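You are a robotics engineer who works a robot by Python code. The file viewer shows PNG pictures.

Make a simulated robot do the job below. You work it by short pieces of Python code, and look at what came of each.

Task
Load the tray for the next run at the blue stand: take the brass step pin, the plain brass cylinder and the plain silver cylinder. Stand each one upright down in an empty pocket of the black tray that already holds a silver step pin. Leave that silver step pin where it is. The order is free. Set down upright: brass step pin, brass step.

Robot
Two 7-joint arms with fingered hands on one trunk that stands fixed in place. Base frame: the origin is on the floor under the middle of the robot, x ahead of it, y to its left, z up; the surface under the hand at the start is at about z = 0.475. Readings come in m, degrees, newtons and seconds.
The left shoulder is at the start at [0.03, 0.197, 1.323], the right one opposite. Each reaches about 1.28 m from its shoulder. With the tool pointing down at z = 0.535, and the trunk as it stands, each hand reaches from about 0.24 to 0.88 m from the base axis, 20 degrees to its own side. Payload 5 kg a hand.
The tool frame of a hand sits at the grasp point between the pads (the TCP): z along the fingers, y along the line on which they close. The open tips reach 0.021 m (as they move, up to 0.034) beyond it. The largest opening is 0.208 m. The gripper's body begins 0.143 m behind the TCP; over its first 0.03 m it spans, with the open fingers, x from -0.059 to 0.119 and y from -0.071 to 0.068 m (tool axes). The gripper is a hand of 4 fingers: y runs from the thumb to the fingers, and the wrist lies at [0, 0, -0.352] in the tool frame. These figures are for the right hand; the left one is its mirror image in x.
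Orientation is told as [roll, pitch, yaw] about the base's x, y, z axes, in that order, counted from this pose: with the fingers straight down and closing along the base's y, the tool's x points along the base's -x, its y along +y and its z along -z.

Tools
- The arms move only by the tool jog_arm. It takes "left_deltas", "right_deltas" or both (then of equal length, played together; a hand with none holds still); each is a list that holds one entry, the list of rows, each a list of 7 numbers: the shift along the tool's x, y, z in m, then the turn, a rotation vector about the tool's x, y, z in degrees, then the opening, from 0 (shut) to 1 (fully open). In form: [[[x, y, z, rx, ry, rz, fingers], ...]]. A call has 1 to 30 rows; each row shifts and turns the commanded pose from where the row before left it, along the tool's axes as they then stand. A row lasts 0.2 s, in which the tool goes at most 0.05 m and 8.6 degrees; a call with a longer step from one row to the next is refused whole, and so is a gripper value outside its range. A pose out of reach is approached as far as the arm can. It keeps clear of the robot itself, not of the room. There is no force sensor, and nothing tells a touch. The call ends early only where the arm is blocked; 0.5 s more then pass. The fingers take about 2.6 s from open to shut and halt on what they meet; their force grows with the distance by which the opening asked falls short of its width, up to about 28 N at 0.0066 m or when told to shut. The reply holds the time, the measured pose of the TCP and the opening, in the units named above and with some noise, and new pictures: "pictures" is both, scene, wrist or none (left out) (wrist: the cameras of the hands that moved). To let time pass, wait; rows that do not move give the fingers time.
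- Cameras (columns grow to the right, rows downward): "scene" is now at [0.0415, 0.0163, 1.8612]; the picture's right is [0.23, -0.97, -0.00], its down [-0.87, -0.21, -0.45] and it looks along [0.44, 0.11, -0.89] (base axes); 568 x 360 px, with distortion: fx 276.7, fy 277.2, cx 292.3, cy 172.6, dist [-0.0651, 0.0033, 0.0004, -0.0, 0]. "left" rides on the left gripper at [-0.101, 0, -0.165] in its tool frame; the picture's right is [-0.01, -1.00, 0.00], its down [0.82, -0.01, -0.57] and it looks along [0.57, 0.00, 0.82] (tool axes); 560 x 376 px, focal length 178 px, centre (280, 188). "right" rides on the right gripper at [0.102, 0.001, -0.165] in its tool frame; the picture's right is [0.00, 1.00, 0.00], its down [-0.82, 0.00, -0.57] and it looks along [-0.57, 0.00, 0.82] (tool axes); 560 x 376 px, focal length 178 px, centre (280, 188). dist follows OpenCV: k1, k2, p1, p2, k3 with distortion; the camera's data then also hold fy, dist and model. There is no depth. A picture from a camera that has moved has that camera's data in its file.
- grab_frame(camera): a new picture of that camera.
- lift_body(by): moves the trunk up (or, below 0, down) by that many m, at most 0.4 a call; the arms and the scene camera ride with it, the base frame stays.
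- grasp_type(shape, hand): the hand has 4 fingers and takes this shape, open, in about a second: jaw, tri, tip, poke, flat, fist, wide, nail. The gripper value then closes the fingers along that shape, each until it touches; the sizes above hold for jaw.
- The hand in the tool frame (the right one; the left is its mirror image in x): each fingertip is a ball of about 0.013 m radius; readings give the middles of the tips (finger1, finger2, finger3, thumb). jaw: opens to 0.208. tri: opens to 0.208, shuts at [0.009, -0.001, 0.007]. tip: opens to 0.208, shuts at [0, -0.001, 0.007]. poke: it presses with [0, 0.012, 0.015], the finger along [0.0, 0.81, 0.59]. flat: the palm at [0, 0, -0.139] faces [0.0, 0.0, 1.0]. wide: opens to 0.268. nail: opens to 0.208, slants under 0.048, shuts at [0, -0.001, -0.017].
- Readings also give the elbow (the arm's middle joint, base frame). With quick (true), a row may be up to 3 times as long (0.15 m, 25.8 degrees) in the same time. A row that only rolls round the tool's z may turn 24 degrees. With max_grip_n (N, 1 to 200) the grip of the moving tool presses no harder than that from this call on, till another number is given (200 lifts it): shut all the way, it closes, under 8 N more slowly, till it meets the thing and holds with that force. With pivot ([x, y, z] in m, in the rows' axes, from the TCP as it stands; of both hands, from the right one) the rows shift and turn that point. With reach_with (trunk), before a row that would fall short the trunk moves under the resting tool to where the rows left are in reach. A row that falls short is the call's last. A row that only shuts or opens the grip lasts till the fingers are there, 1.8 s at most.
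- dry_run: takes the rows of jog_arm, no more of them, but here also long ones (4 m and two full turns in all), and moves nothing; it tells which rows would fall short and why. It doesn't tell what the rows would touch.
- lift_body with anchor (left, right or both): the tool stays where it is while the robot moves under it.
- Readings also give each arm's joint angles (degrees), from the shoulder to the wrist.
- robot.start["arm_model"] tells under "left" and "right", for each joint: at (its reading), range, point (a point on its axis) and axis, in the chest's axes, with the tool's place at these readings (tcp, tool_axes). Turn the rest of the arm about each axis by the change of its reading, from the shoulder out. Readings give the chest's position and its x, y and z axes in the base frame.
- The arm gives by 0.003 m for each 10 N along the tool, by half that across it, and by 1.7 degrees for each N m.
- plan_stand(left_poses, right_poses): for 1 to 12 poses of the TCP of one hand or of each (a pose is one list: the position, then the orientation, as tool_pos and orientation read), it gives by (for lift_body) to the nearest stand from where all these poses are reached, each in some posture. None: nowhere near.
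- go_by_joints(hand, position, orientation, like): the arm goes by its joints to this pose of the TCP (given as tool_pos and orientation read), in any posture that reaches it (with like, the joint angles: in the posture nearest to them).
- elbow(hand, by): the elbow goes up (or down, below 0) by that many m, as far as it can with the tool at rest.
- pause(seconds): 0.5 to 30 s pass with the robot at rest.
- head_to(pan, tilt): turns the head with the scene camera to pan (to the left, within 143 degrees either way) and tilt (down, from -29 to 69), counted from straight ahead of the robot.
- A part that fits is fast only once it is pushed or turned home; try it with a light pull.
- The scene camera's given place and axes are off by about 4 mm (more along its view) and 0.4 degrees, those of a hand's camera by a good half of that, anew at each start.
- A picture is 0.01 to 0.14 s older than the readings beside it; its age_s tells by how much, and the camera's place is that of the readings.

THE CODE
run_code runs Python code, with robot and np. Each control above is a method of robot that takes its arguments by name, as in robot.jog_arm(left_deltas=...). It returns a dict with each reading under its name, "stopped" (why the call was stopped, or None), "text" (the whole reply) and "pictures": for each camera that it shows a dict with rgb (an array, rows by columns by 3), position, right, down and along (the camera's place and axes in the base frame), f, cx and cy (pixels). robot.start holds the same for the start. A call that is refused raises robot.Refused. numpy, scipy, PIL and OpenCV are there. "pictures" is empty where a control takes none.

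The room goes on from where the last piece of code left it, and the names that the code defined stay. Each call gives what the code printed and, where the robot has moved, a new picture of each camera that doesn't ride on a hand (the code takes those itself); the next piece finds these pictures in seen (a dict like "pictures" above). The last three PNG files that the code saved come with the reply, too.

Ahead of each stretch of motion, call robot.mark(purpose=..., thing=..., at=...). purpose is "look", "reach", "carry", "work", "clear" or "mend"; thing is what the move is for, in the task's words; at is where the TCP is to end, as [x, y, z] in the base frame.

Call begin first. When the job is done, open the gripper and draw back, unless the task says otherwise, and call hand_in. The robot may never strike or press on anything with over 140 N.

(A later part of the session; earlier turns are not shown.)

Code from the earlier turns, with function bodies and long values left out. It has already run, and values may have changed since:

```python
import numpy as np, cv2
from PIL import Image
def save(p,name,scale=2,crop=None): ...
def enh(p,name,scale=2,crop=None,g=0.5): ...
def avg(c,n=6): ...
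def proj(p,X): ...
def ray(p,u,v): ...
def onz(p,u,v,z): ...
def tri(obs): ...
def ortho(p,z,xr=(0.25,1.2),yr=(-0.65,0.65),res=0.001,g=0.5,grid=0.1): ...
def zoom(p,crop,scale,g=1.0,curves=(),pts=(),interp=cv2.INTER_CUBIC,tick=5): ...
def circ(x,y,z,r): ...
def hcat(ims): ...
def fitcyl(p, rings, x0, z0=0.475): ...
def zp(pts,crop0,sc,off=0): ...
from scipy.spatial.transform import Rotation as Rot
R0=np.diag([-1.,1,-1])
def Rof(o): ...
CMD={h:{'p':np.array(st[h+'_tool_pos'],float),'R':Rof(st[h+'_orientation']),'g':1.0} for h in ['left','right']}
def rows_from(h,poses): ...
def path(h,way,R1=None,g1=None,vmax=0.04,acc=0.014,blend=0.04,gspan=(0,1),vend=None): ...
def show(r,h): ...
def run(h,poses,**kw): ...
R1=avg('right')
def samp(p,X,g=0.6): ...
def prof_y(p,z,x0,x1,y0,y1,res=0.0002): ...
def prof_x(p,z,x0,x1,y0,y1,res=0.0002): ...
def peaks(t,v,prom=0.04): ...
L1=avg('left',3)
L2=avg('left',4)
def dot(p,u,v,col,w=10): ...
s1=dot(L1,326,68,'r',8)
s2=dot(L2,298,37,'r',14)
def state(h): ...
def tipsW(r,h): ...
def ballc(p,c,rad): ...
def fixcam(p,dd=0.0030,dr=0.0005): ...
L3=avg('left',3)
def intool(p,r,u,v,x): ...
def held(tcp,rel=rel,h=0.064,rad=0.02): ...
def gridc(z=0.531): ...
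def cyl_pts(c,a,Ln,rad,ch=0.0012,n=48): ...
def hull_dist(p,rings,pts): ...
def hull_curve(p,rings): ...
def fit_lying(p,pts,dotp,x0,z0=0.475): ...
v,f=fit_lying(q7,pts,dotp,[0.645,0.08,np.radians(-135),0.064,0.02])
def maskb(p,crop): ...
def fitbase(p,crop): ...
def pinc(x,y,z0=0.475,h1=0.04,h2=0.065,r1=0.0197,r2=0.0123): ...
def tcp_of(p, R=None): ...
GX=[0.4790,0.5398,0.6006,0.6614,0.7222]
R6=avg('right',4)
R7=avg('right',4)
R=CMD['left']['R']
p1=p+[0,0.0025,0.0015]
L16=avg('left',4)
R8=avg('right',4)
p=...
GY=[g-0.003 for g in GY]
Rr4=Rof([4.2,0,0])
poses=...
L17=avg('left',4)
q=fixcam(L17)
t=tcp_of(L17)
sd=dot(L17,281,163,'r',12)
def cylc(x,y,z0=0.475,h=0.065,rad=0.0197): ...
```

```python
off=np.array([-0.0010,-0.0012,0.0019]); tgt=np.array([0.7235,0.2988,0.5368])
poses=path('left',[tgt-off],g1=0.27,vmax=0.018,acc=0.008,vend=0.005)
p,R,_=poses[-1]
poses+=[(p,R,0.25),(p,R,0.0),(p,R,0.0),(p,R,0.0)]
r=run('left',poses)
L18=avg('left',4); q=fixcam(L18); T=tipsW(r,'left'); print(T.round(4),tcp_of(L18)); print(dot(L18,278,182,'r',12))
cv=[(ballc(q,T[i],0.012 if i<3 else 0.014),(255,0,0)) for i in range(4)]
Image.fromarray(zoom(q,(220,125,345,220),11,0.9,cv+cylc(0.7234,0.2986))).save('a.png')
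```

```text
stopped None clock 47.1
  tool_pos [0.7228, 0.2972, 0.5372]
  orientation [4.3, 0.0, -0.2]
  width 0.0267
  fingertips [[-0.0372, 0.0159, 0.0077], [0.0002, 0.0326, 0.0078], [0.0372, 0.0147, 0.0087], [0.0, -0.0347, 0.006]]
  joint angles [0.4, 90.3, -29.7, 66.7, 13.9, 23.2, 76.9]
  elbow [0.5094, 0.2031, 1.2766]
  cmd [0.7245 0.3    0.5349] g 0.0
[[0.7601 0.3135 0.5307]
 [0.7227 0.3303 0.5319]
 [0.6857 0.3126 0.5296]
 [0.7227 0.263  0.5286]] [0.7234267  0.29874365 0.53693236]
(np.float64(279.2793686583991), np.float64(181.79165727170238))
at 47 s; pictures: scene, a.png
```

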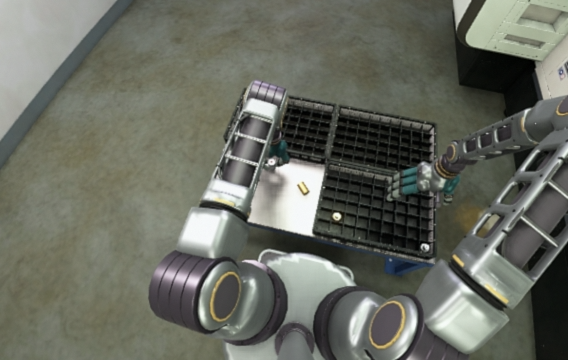

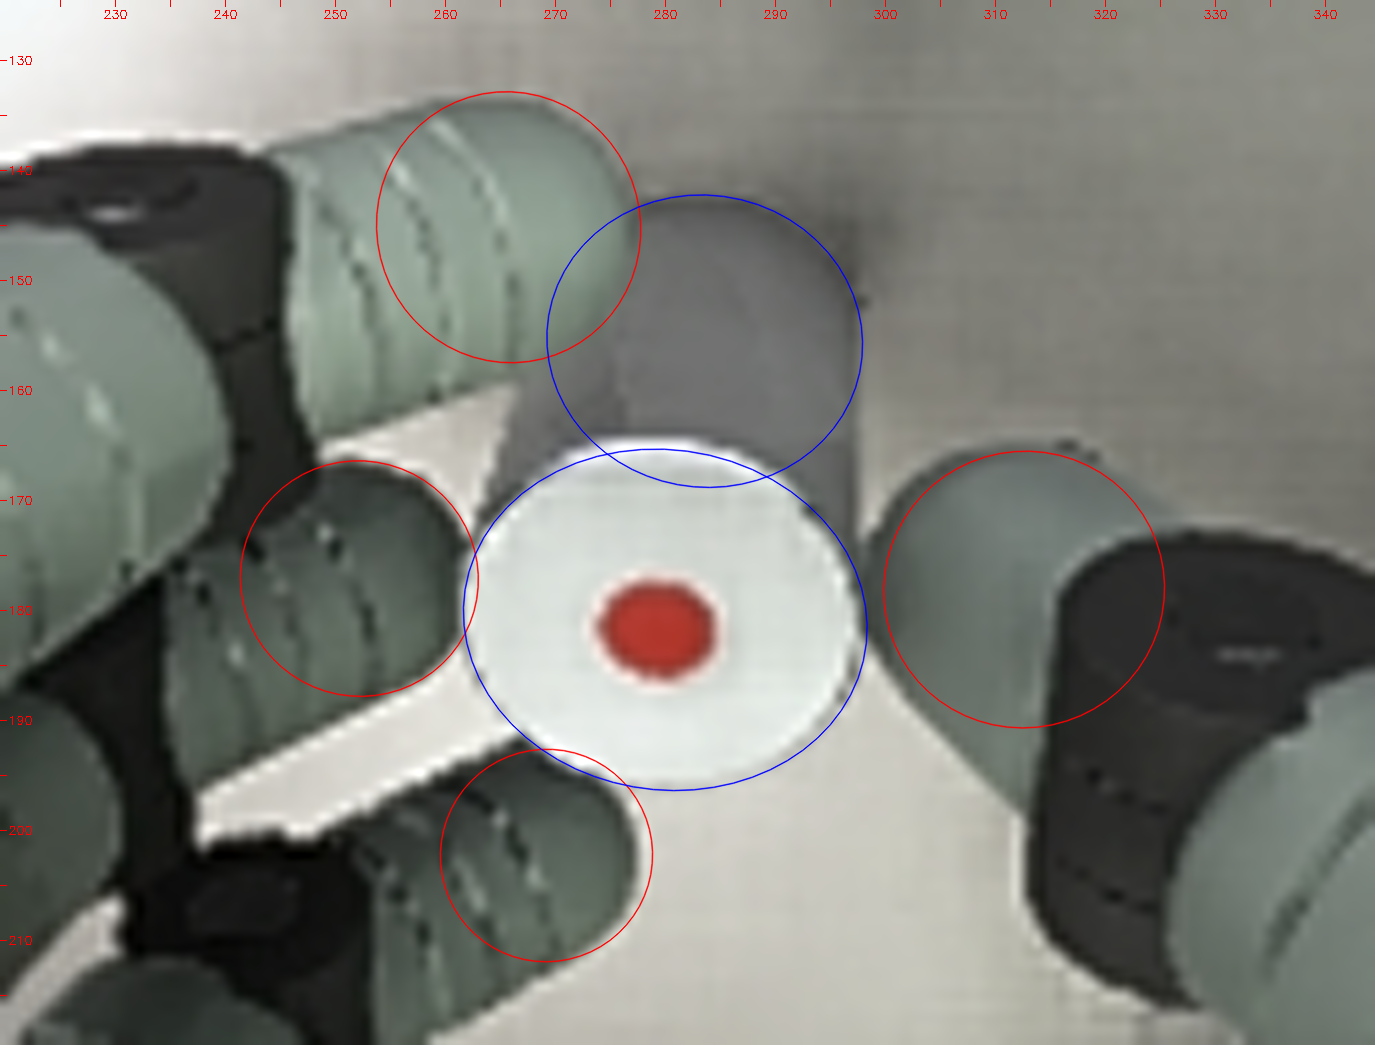

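```python
r=robot.pause(seconds=1.3); show(r,'left')
L19=avg('left',4); q=fixcam(L19); T=tipsW(r,'left'); print(T.round(4),tcp_of(L19)); print(dot(L19,275,182,'r',12))
cv=[(ballc(q,T[i],0.012 if i<3 else 0.014),(255,0,0)) for i in range(4)]
Image.fromarray(zoom(q,(220,125,345,220),11,0.9,cv+cylc(0.7234,0.2986))).save('a.png')
```

```text
stopped None clock 48.4
  tool_pos [0.7228, 0.297, 0.5374]
  orientation [4.3, 0.0, -0.2]
  width 0.0188
  fingertips [[-0.0368, -0.0009, 0.0039], [-0.0002, 0.0371, 0.0091], [0.0373, -0.0013, 0.0032], [0.0, -0.0248, 0.0035]]
  joint angles [0.3, 90.3, -29.8, 66.8, 13.9, 23.2, 76.9]
  elbow [0.5094, 0.2031, 1.2766]
  cmd [0.7245 0.3    0.5349] g 0.0
[[0.7596 0.2963 0.5334]
 [0.7231 0.3347 0.5311]
 [0.6855 0.2961 0.5341]
 [0.7227 0.2725 0.5321]] [0.72344718 0.29848335 0.53723362]
(np.float64(271.69408427876823), np.float64(182.0285656401945))
at 48 s; pictures: scene, a.png
```

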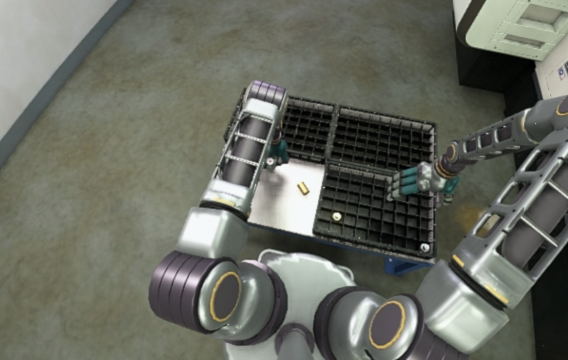

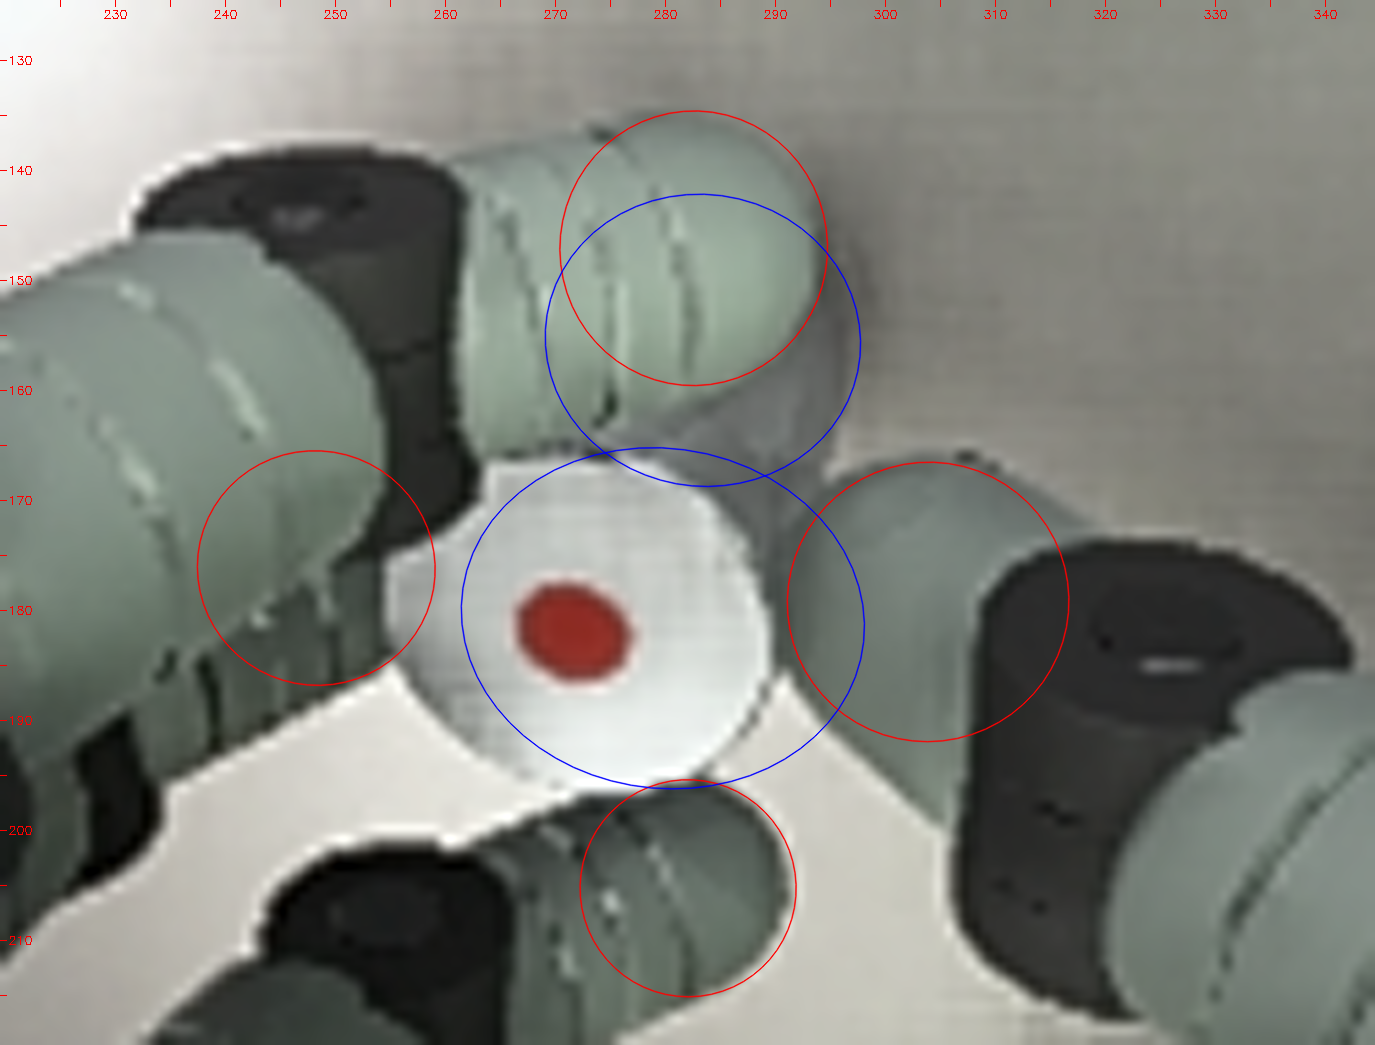

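```python
robot.mark(purpose='carry',thing='plain silver cylinder',at=[0.691,-0.110,0.554])
p=CMD['left']['p']
poses=path('left',[p+[0,-0.003,0.016],[0.714,0.175,0.562],[0.704,0.07,0.629],[0.6935,-0.1095,0.629],[0.6935,-0.1095,0.600]],vmax=0.026,acc=0.005,blend=0.03,vend=0.005)
print(len(poses))
r=run('left',poses)
L20=avg('left',4); q=fixcam(L20); T=tipsW(r,'left'); t=tcp_of(L20); print(T.round(4),t); print(dot(L20,272,182,'r',12))
pc=[(circ(t[0],t[1]+0.003,t[2]-0.061,0.0197),(0,0,255)),(circ(t[0],t[1]+0.008,t[2]+0.004,0.0197),(0,0,255))]
def gridc(z=0.531):
    c=[]
    for x in GX: c.append((np.linspace([x,-0.02,z],[x,-0.26,z],20),(255,0,0)))
    for y in GY: c.append((np.linspace([0.43,y,z],[0.78,y,z],20),(255,0,0)))
    return c
Image.fromarray(zoom(q,(200,70,360,230),8,0.7,gridc()+pc)).save('a.png')
```

```text
22
stopped None clock 53.9
  tool_pos [0.6915, -0.1103, 0.6022]
  orientation [3.9, -0.2, 0.0]
  width 0.0154
  fingertips [[-0.0368, -0.0046, 0.0034], [-0.0001, 0.0352, 0.0084], [0.0368, -0.0032, 0.003], [0.0001, -0.027, 0.0068]]
  joint angles [-34.4, 97.6, -30.8, 65.6, 21.0, 32.0, 105.6]
  elbow [0.4283, -0.0687, 1.3158]
  cmd [ 0.6935 -0.1095  0.6   ] g 0.0
[[ 0.7283 -0.1147  0.5986]
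 [ 0.6916 -0.0746  0.5962]
 [ 0.6547 -0.1133  0.5989]
 [ 0.6914 -0.1368  0.5936]] [ 0.69196557 -0.11018178  0.60158922]
(np.float64(274.3385936807662), np.float64(181.53076110296874))
at 54 s; pictures: scene, a.png
```

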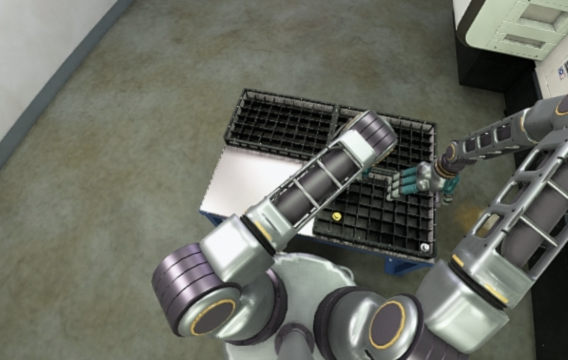

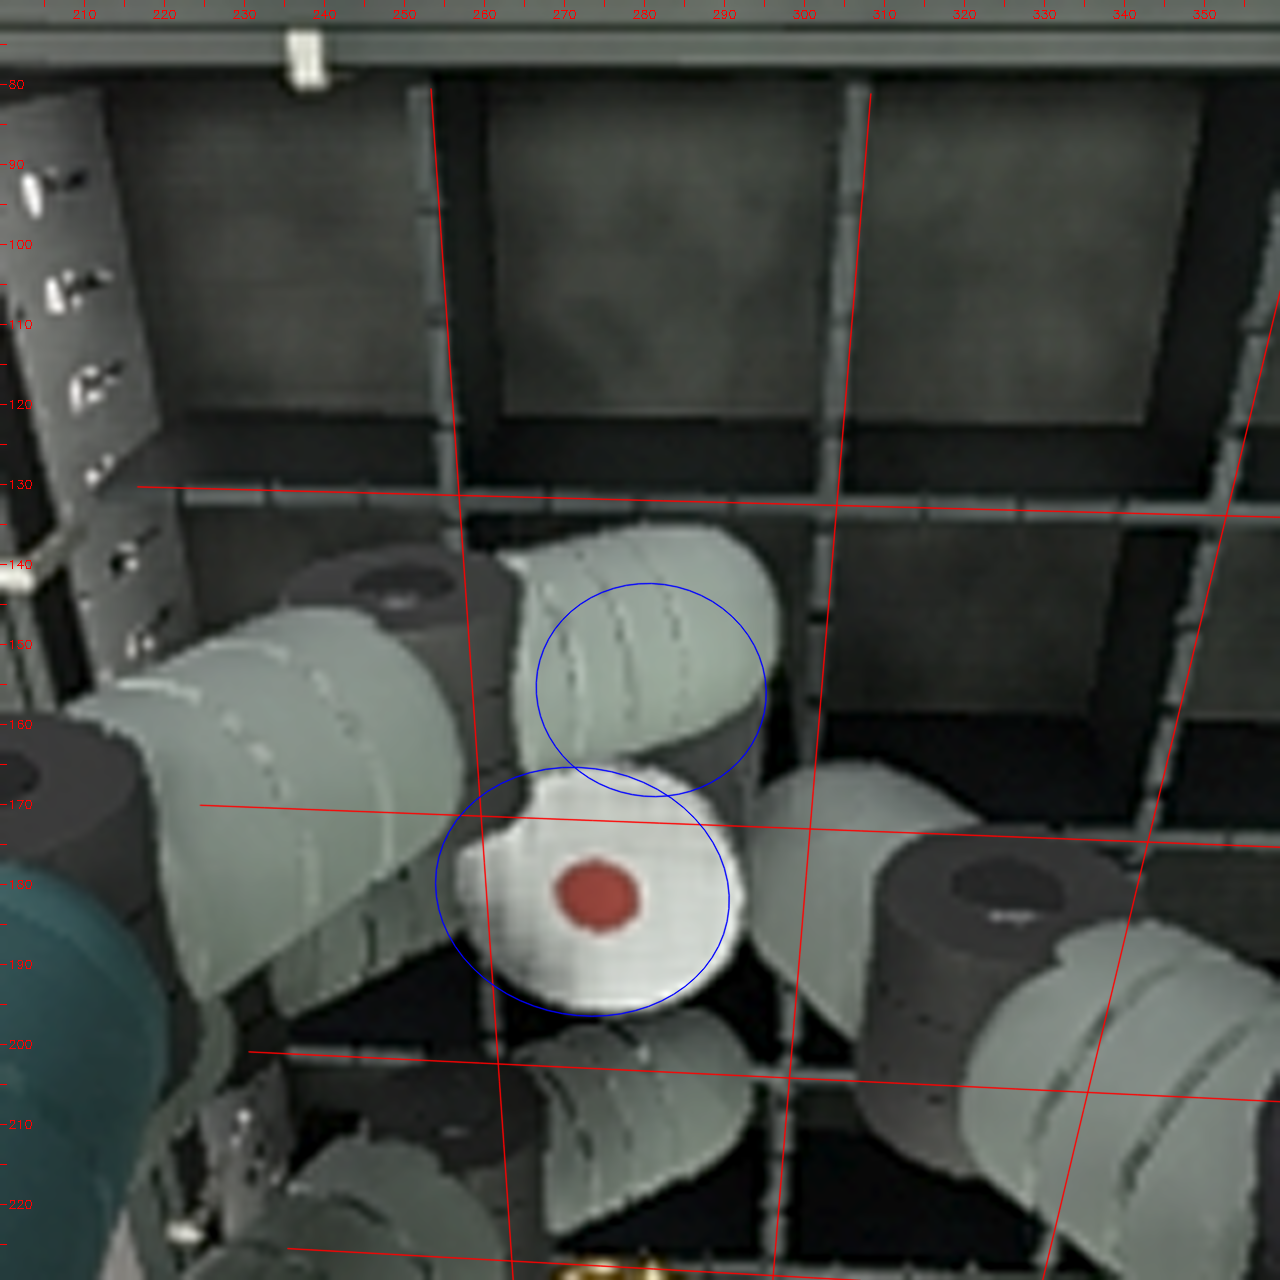

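```python
r=run('left',path('left',[[0.6925,-0.1075,0.585],[0.6920,-0.1075,0.5538]],vmax=0.014,acc=0.006,vend=0.003,blend=0.01))
L21=avg('left',4); q=fixcam(L21); T=tipsW(r,'left'); t=tcp_of(L21); print(T.round(4),t); print(dot(L21,274,182,'r',12))
Image.fromarray(zoom(q,(210,115,350,230),9,0.7,gridc())).save('a.png')
```

```text
stopped None clock 55.3
  tool_pos [0.6893, -0.1089, 0.5557]
  orientation [4.4, 0.1, 0.0]
  width 0.0153
  fingertips [[-0.0368, -0.0046, 0.0034], [-0.0001, 0.0352, 0.0084], [0.0368, -0.0032, 0.003], [0.0001, -0.027, 0.0068]]
  joint angles [-32.6, 103.2, -31.7, 59.1, 20.9, 33.1, 107.0]
  elbow [0.4297, -0.0658, 1.2658]
  cmd [ 0.692  -0.1075  0.5538] g 0.0
[[ 0.7261 -0.1132  0.5519]
 [ 0.6894 -0.0732  0.55  ]
 [ 0.6525 -0.1119  0.5525]
 [ 0.6892 -0.1353  0.5468]] [ 0.69096383 -0.10701002  0.55688313]
(np.float64(274.3696636481242), np.float64(181.4957956015524))
at 55 s; pictures: scene, a.png
```

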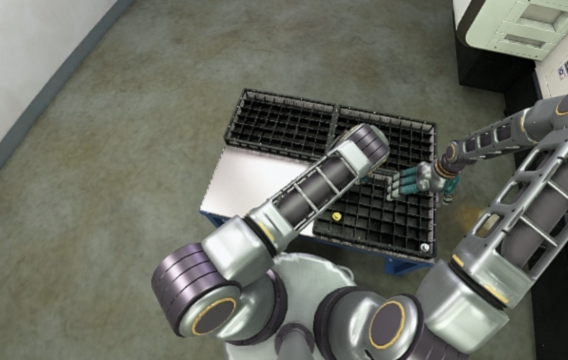

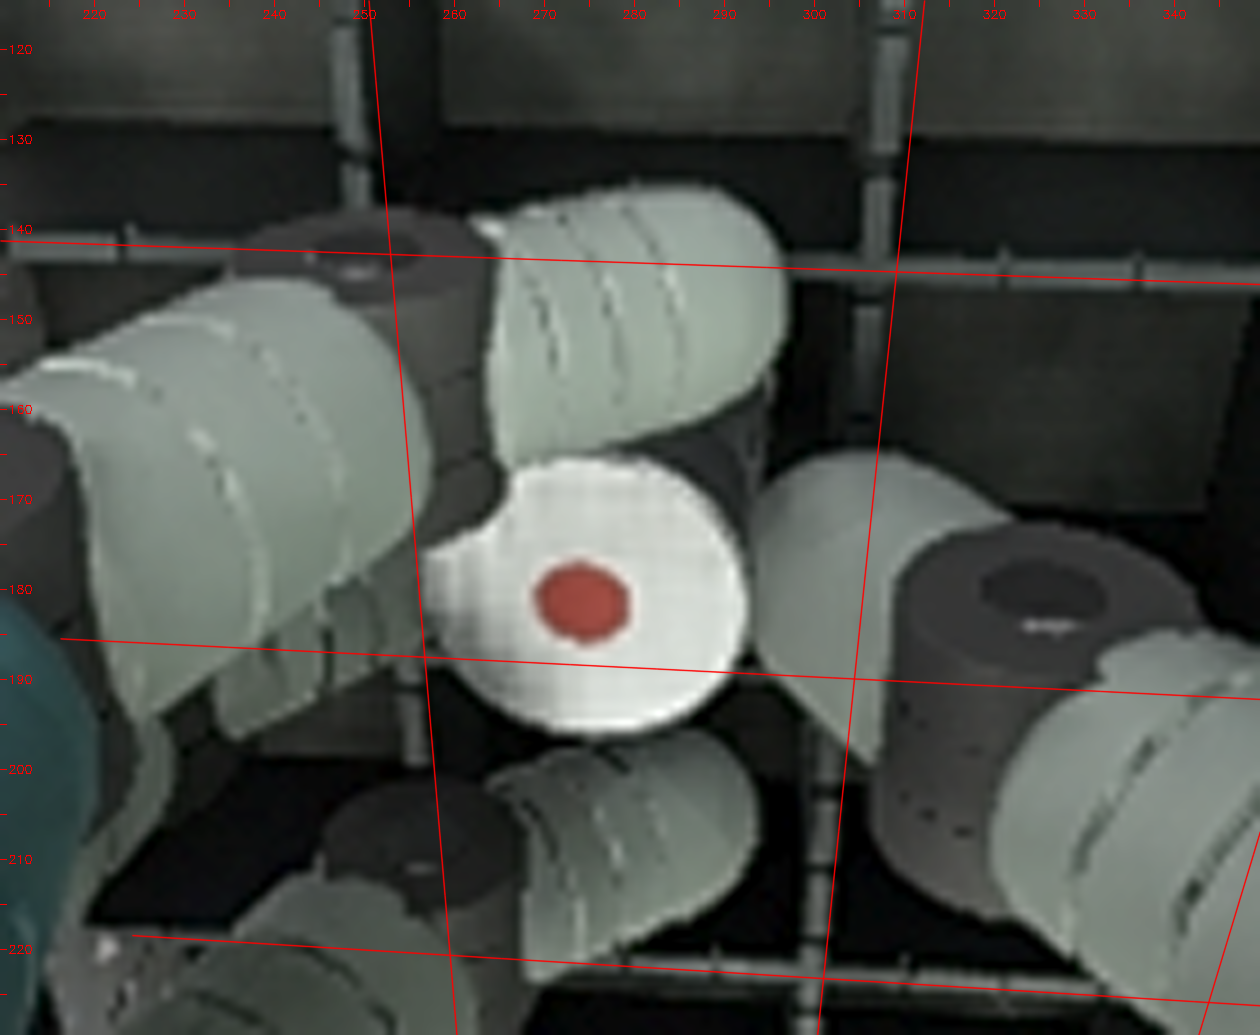

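```python
robot.mark(purpose='clear',thing='plain silver cylinder',at=[0.691,-0.105,0.606])
p=CMD['left']['p'].copy(); R=CMD['left']['R']
p1=p+[0,0.002,0.0]
r=run('left',[(p1,R,0.12),(p1,R,0.25),(p1+[0,0,0.006],R,0.27),(p1+[0,0,0.02],R,0.30),(p1+[0,0,0.038],R,0.33),(p1+[0,0,0.05],R,0.36)])
L22=avg('left',4); q=fixcam(L22); t=tcp_of(L22); print(t)
Image.fromarray(zoom(q,(215,105,345,215),10,0.7,gridc()+cylc(0.691,-0.104,0.484))).save('a.png')
enh(L22,'l.png',2.5,None,0.7)
```

```text
stopped None clock 57.8
  tool_pos [0.6897, -0.1063, 0.6053]
  orientation [4.5, -0.1, 0.0]
  width 0.0736
  fingertips [[-0.0368, 0.0497, 0.0082], [0.0002, 0.0503, 0.0077], [0.0369, 0.0504, 0.0095], [0.0003, -0.0521, 0.0059]]
  joint angles [-34.8, 97.2, -31.2, 66.4, 20.9, 32.1, 105.6]
  elbow [0.43, -0.0702, 1.3195]
  cmd [ 0.692  -0.1055  0.6038] g 0.36
[ 0.68992621 -0.1061247   0.60573197]
at 58 s; pictures: scene, a.png, l.png
```

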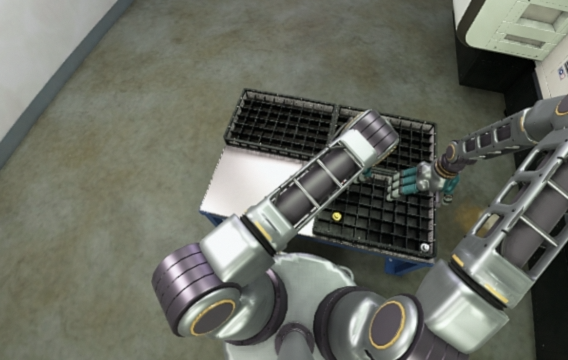

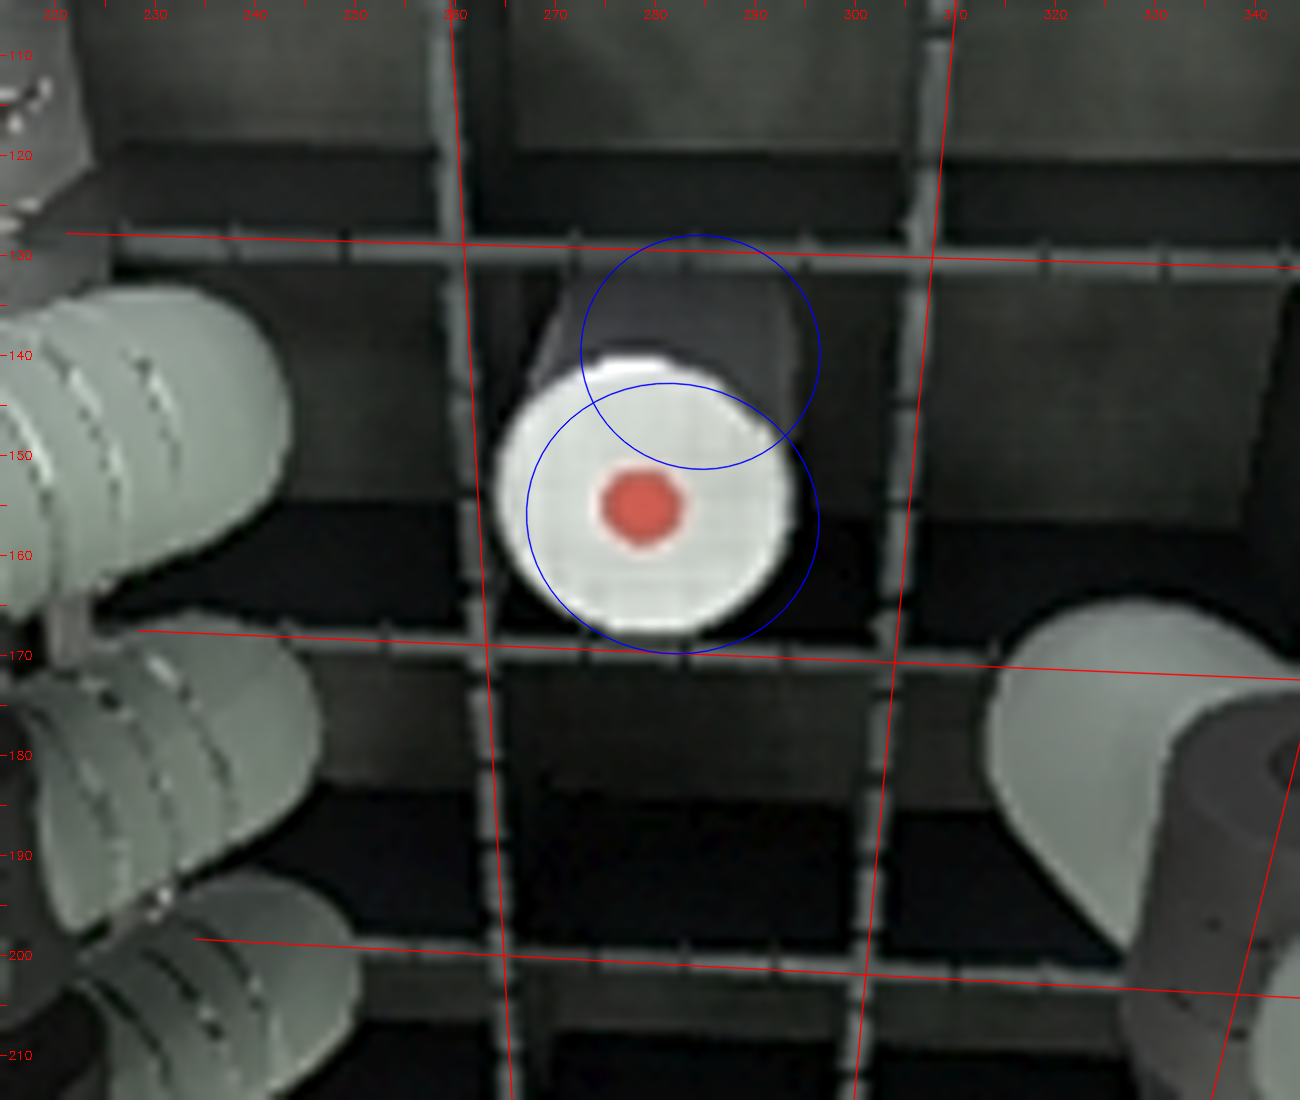

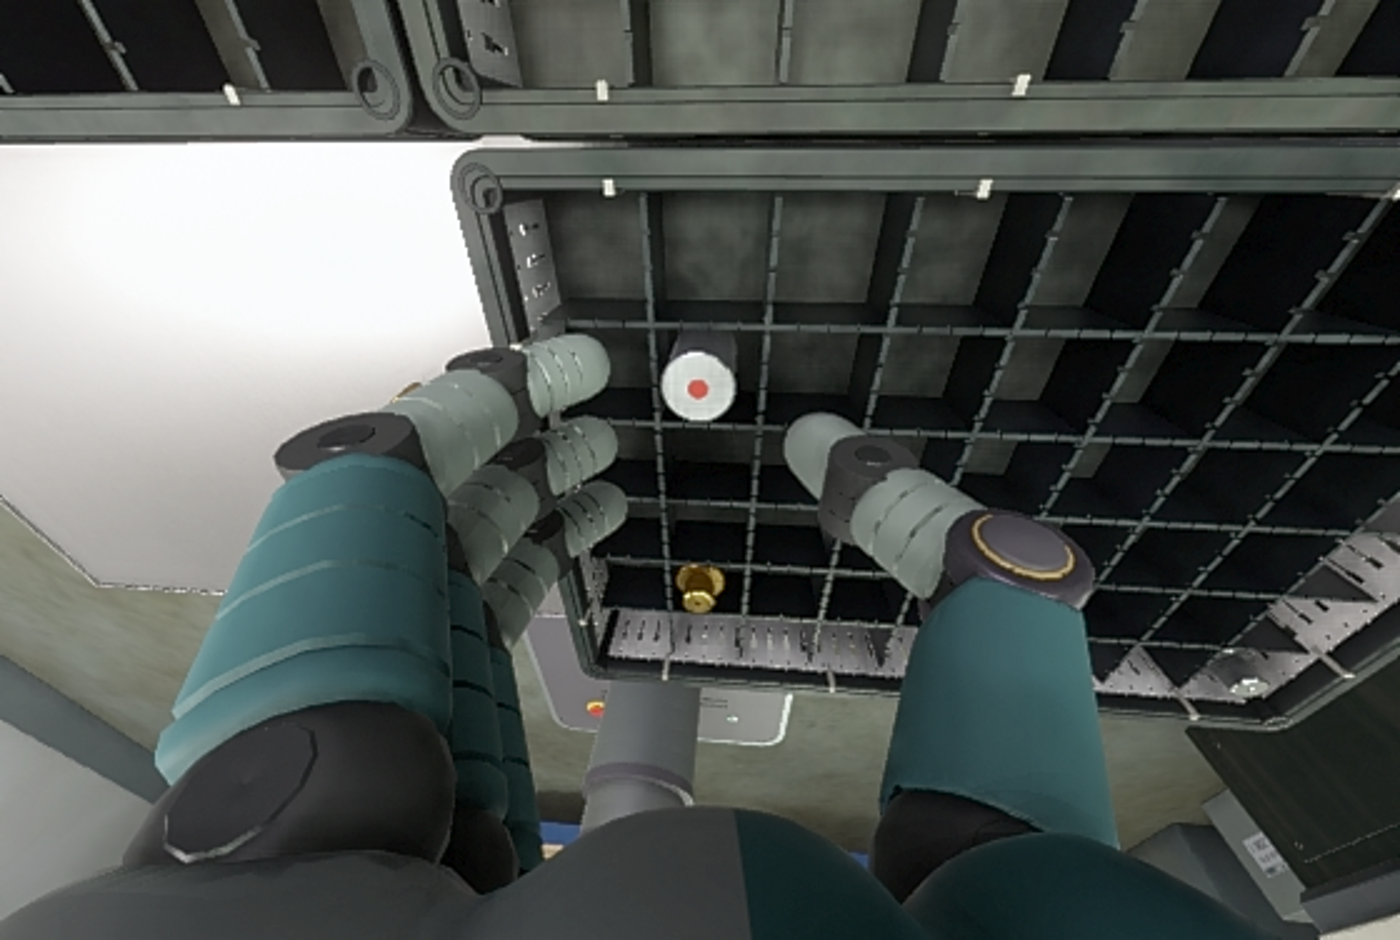

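```python
r3={'left_orientation':[-0.1,0.1,0.0],'left_tool_pos':[0.6005,0.3191,0.5388]}
q3=fixcam(L3)
for nm,u,w,x in [('ip',344,182,-0.017),('mp',404,217,-0.02),('ip out',361,186,-0.017),('mp out',432,226,-0.02),('mp low',390,203,-0.02)]:
    print(nm,intool(q3,r3,u,w,x))
# refine the lying cylinder from the later view
q16=fixcam(L16)
def brass_edge(p,crop,thr=45):
    x0,y0,x1,y1=crop; a=p['rgb'][y0:y1,x0:x1].astype(np.float32); m=cv2.resize(a[...,0]-a[...,2],None,fx=4,fy=4,interpolation=cv2.INTER_CUBIC)>thr
    cs,_=cv2.findContours(m.astype(np.uint8),cv2.RETR_EXTERNAL,cv2.CHAIN_APPROX_NONE); cc=max(cs,key=cv2.contourArea)
    h=cv2.convexHull(cc)[:,0].astype(float); return (h+0.5)/4-0.5+[x0,y0]
e16=brass_edge(L16,(80,2,175,92),30)
v2,f2=fit_lying(q16,e16,None,v); print(v2.round(4),np.degrees(v2[2]),np.abs(f2).max())
def Rtool(yaw,tilt,roll=0):
    # tilt>0: the hand's body leans toward the tool's +x (the cylinder's top end)
    return Rot.from_euler('z',yaw,degrees=True).as_matrix()@Rot.from_euler('y',-tilt,degrees=True).as_matrix()@Rot.from_euler('x',roll,degrees=True).as_matrix()@R0
print(Rtool(43,8).round(2))
C=np.array([0.6285,0.0995,0.495]); ang=np.radians(-136.8); a=np.array([np.cos(ang),np.sin(ang),0]); P=C+0.019*a
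for tilt in [0,8]:
    R=Rtool(43.2,tilt,2.5); t=P-R@[0,-0.001,0.007]
    for nm,x,rad in [('tip',[0,-0.047,0.006],0.015),('ip',[0,-0.062,-0.038],0.018),('mp',[0,-0.097,-0.083],0.025),('idle',[0.037,0.124,0.006],0.013)]:
        w=t+R@x; print(tilt,nm,w.round(3),'rim gap',round(np.hypot(max(w[1]-0.010,0),max(w[2]-0.553,0))-rad,4),'plate gap',round(w[2]-rad-0.475,4))
for tilt in [-25,-35,-45]:
  for sh in [(0,0),(-0.04,0.042)]:
    R=Rtool(43.2,tilt,2.5); P1=P-0.0715*a+[sh[0],sh[1],0.0315]; t=P1-R@[0,0,0.007]
    w=t+R@[0,0,-0.352]; print(tilt,sh,t.round(3),'wrist dist',np.linalg.norm(w-[0.03,0.197,1.323]).round(3),'cam',(t+R@[-0.119,0,-0.15]).round(3))
```

```text
ip [-0.017  -0.0577 -0.0274]
mp [-0.02   -0.0832 -0.075 ]
ip out [-0.017  -0.0706 -0.0337]
mp out [-0.02   -0.0964 -0.083 ]
mp low [-0.02   -0.0812 -0.0604]
[ 0.6281  0.1015 -2.374   0.0641  0.0196] -136.01849122285986 0.6296152671178277
[[-0.72 -0.68  0.1 ]
 [-0.68  0.73  0.09]
 [-0.14  0.   -0.99]]
0 tip [0.646 0.053 0.494] rim gap 0.028 plate gap 0.004
0 ip [0.658 0.041 0.537] rim gap 0.0126 plate gap 0.0443
0 mp [0.683 0.014 0.581] rim gap 0.003 plate gap 0.0807
0 idle [0.502 0.152 0.501] rim gap 0.1292 plate gap 0.0135
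8 tip [0.646 0.053 0.494] rim gap 0.0281 plate gap 0.004
8 ip [0.653 0.037 0.537] rim gap 0.0086 plate gap 0.0439
8 mp [0.674 0.006 0.58 ] rim gap 0.0019 plate gap 0.0799
8 idle [0.502 0.152 0.496] rim gap 0.1288 plate gap 0.0082
-25 (0, 0) [0.669 0.137 0.533] wrist dist 0.893 cam [0.798 0.25  0.618]
-25 (-0.04, 0.042) [0.629 0.179 0.533] wrist dist 0.862 cam [0.758 0.292 0.618]
-35 (0, 0) [0.67  0.138 0.532] wrist dist 0.945 cam [0.808 0.259 0.587]
-35 (-0.04, 0.042) [0.63  0.18  0.532] wrist dist 0.916 cam [0.768 0.301 0.587]
-45 (0, 0) [0.671 0.139 0.531] wrist dist 0.999 cam [0.814 0.264 0.553]
-45 (-0.04, 0.042) [0.631 0.181 0.531] wrist dist 0.971 cam [0.774 0.306 0.553]
at 58 s; pictures: none, as the robot has not moved
```

```python
C=np.array([0.6285,0.1003,0.495]); ang=np.radians(-136.5); a=np.array([np.cos(ang),np.sin(ang),0]); P=C+0.017*a
robot.mark(purpose='mend',thing='plain brass cylinder',at=[float(P[0]),float(P[1]),0.502])
Rg=Rtool(43.5,0,0)
poses=path('left',[[0.675,-0.055,0.615],[P[0]+0.0012,P[1]+0.0015,0.612],[P[0]+0.0012,P[1]+0.0015,0.562]],R1=Rg,g1=0.29,vmax=0.03,acc=0.010,blend=0.04,vend=0.007,gspan=(0,0.7))
r=robot.grasp_type(shape='tip',hand='left'); CMD['left']['g']=1.0
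poses=path('left',[[0.675,-0.055,0.615],[P[0]+0.0012,P[1]+0.0015,0.612],[P[0]+0.0012,P[1]+0.0015,0.562]],R1=Rg,g1=0.29,vmax=0.03,acc=0.010,blend=0.04,vend=0.007,gspan=(0,0.7))
d=robot.dry_run(left_deltas=[rows_from('left',poses)]); print(len(poses),d['text'])
if 'every row is in reach' in d['text']:
    r=run('left',poses)
    L23=avg('left',4); q=fixcam(L23); print(tcp_of(L23))
    enh(L23,'l.png',2.5,None,0.8)
    Image.fromarray(zoom(q,(215,95,345,215),10,0.9,[(x,(0,0,255)) for x in cyl_pts(C,a,0.065,0.0197)])).save('a.png')
```

```text
11 every row is in reach
left fingertips at the last pose, as now bent (base frame): [[0.533, 0.23, 0.579], [0.537, 0.173, 0.555], [0.479, 0.18, 0.58], [0.696, 0.004, 0.557]]
stopped None clock 61.6
  tool_pos [0.6158, 0.0896, 0.5637]
  orientation [0.1, 0.1, 43.3]
  width 0.0653
  fingertips [[-0.0372, 0.1635, -0.0202], [-0.0001, 0.0435, 0.009], [0.0372, 0.1598, -0.0163], [0.0002, -0.0515, 0.0059]]
  joint angles [-17.5, 87.9, -26.0, 89.1, 37.2, 11.0, 111.6]
  elbow [0.4926, 0.0669, 1.347]
  cmd [0.6174 0.0901 0.562 ] g 0.29
[0.6157406  0.09012213 0.5632882 ]
at 62 s; pictures: scene, l.png, a.png
```

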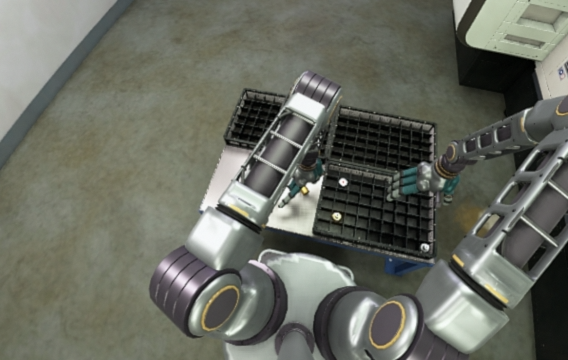

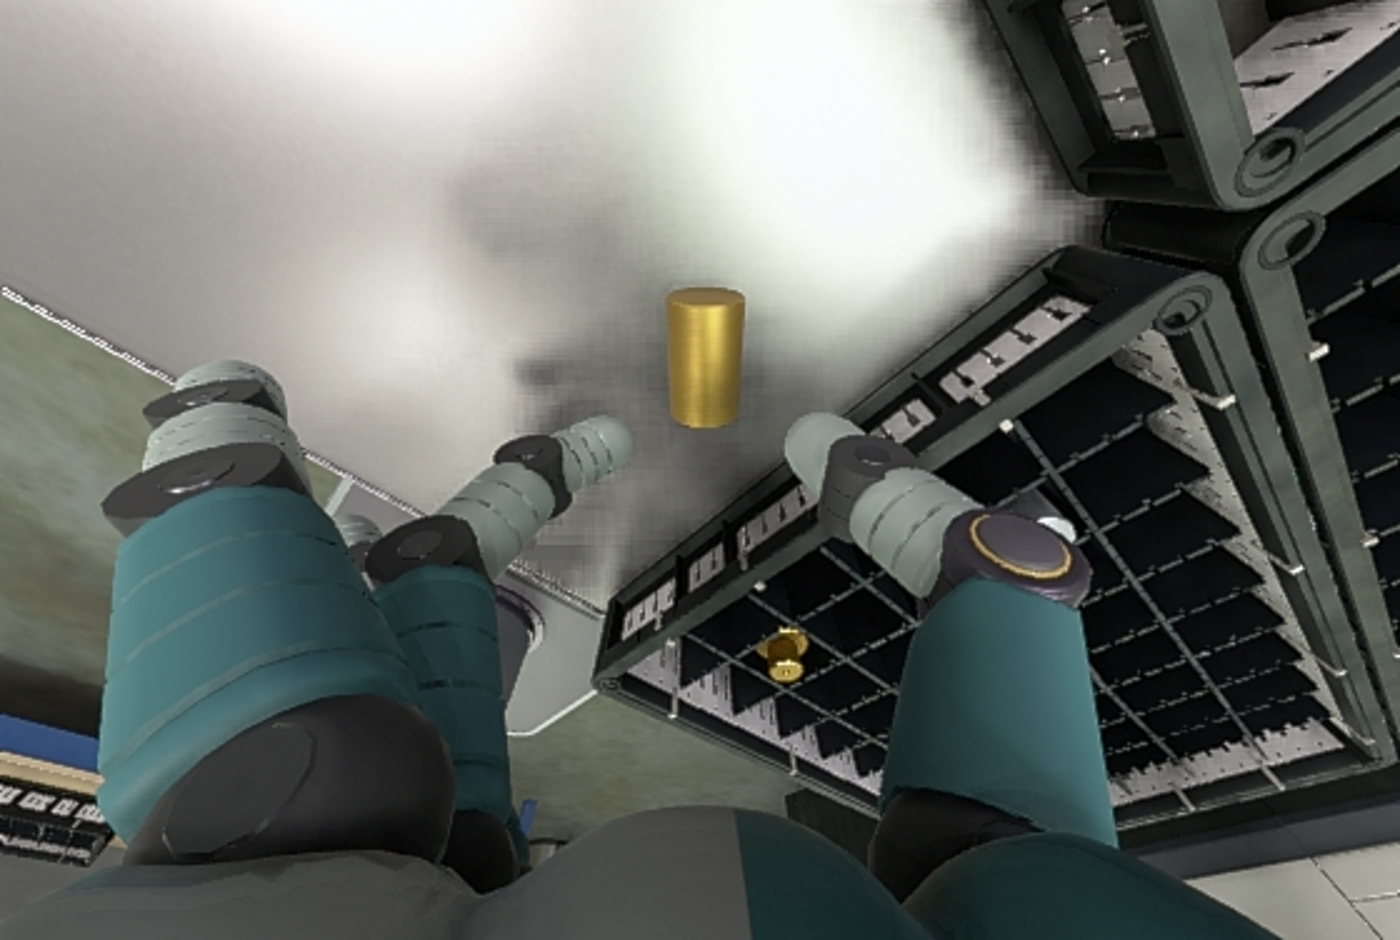

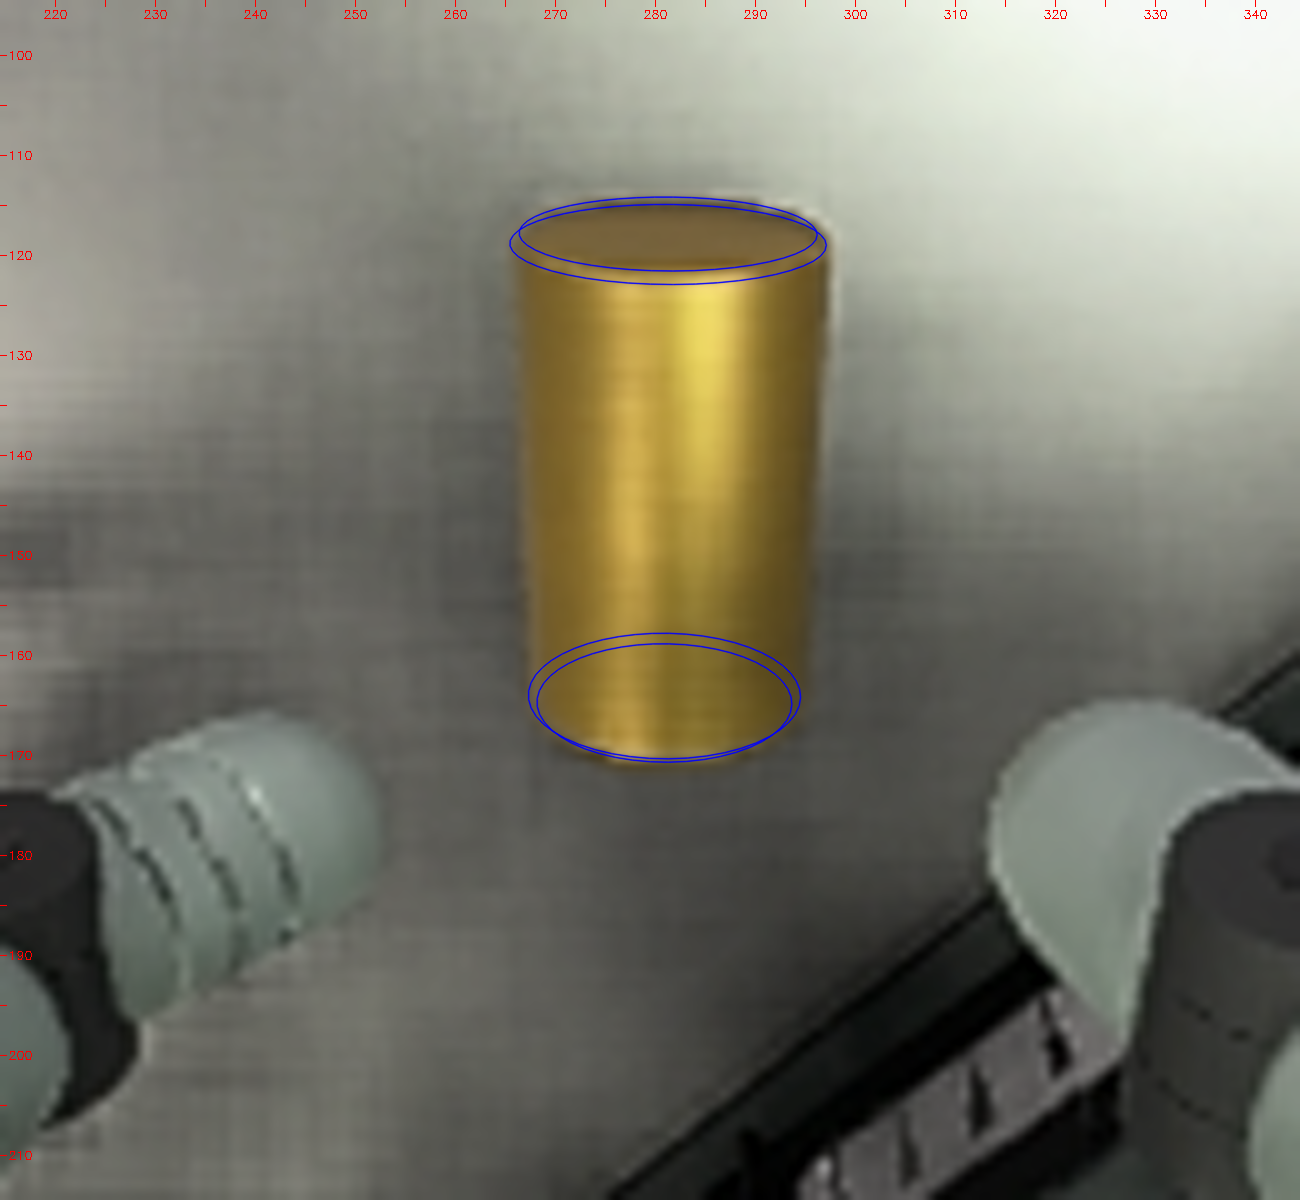

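```python
ytool=Rg[:,1]
tg=np.array([0.6174,0.0901,0.5008])-0.0008*ytool
poses=path('left',[tg],g1=0.255,vmax=0.016,acc=0.007,vend=0.004)
r=run('left',poses)
L24=avg('left',4); q=fixcam(L24); T=tipsW(r,'left'); print(T.round(4),tcp_of(L24))
C=C-0.0007*ytool+0.0005*a
cv=[(ballc(q,T[i],0.012 if i<3 else 0.014),(255,0,0)) for i in (1,3)]
Image.fromarray(zoom(q,(215,110,445,260),6,0.7,cv+[(x,(0,0,255)) for x in cyl_pts(C,a,0.065,0.0197)],tick=10)).save('a.png')
R9=avg('right',3); Image.fromarray(zoom(R9,(420,70,560,200),8,0.7,tick=10)).save('b.png')
```

```text
stopped None clock 63.5
  tool_pos [0.618, 0.0885, 0.5019]
  orientation [0.2, 0.0, 43.3]
  width 0.0525
  fingertips [[-0.0372, 0.1635, -0.0202], [0.0002, 0.0386, 0.009], [0.0376, 0.1653, -0.0211], [-0.0002, -0.0418, 0.0065]]
  joint angles [-15.2, 95.0, -26.3, 81.4, 37.9, 11.5, 112.0]
  elbow [0.4908, 0.0695, 1.2875]
  cmd [0.618  0.0895 0.5008] g 0.255
[[0.533  0.233  0.5227]
 [0.5914 0.1165 0.493 ]
 [0.4773 0.183  0.5236]
 [0.6468 0.0582 0.4953]] [0.61628116 0.08992021 0.50249212]
at 63 s; pictures: scene, a.png, b.png
```

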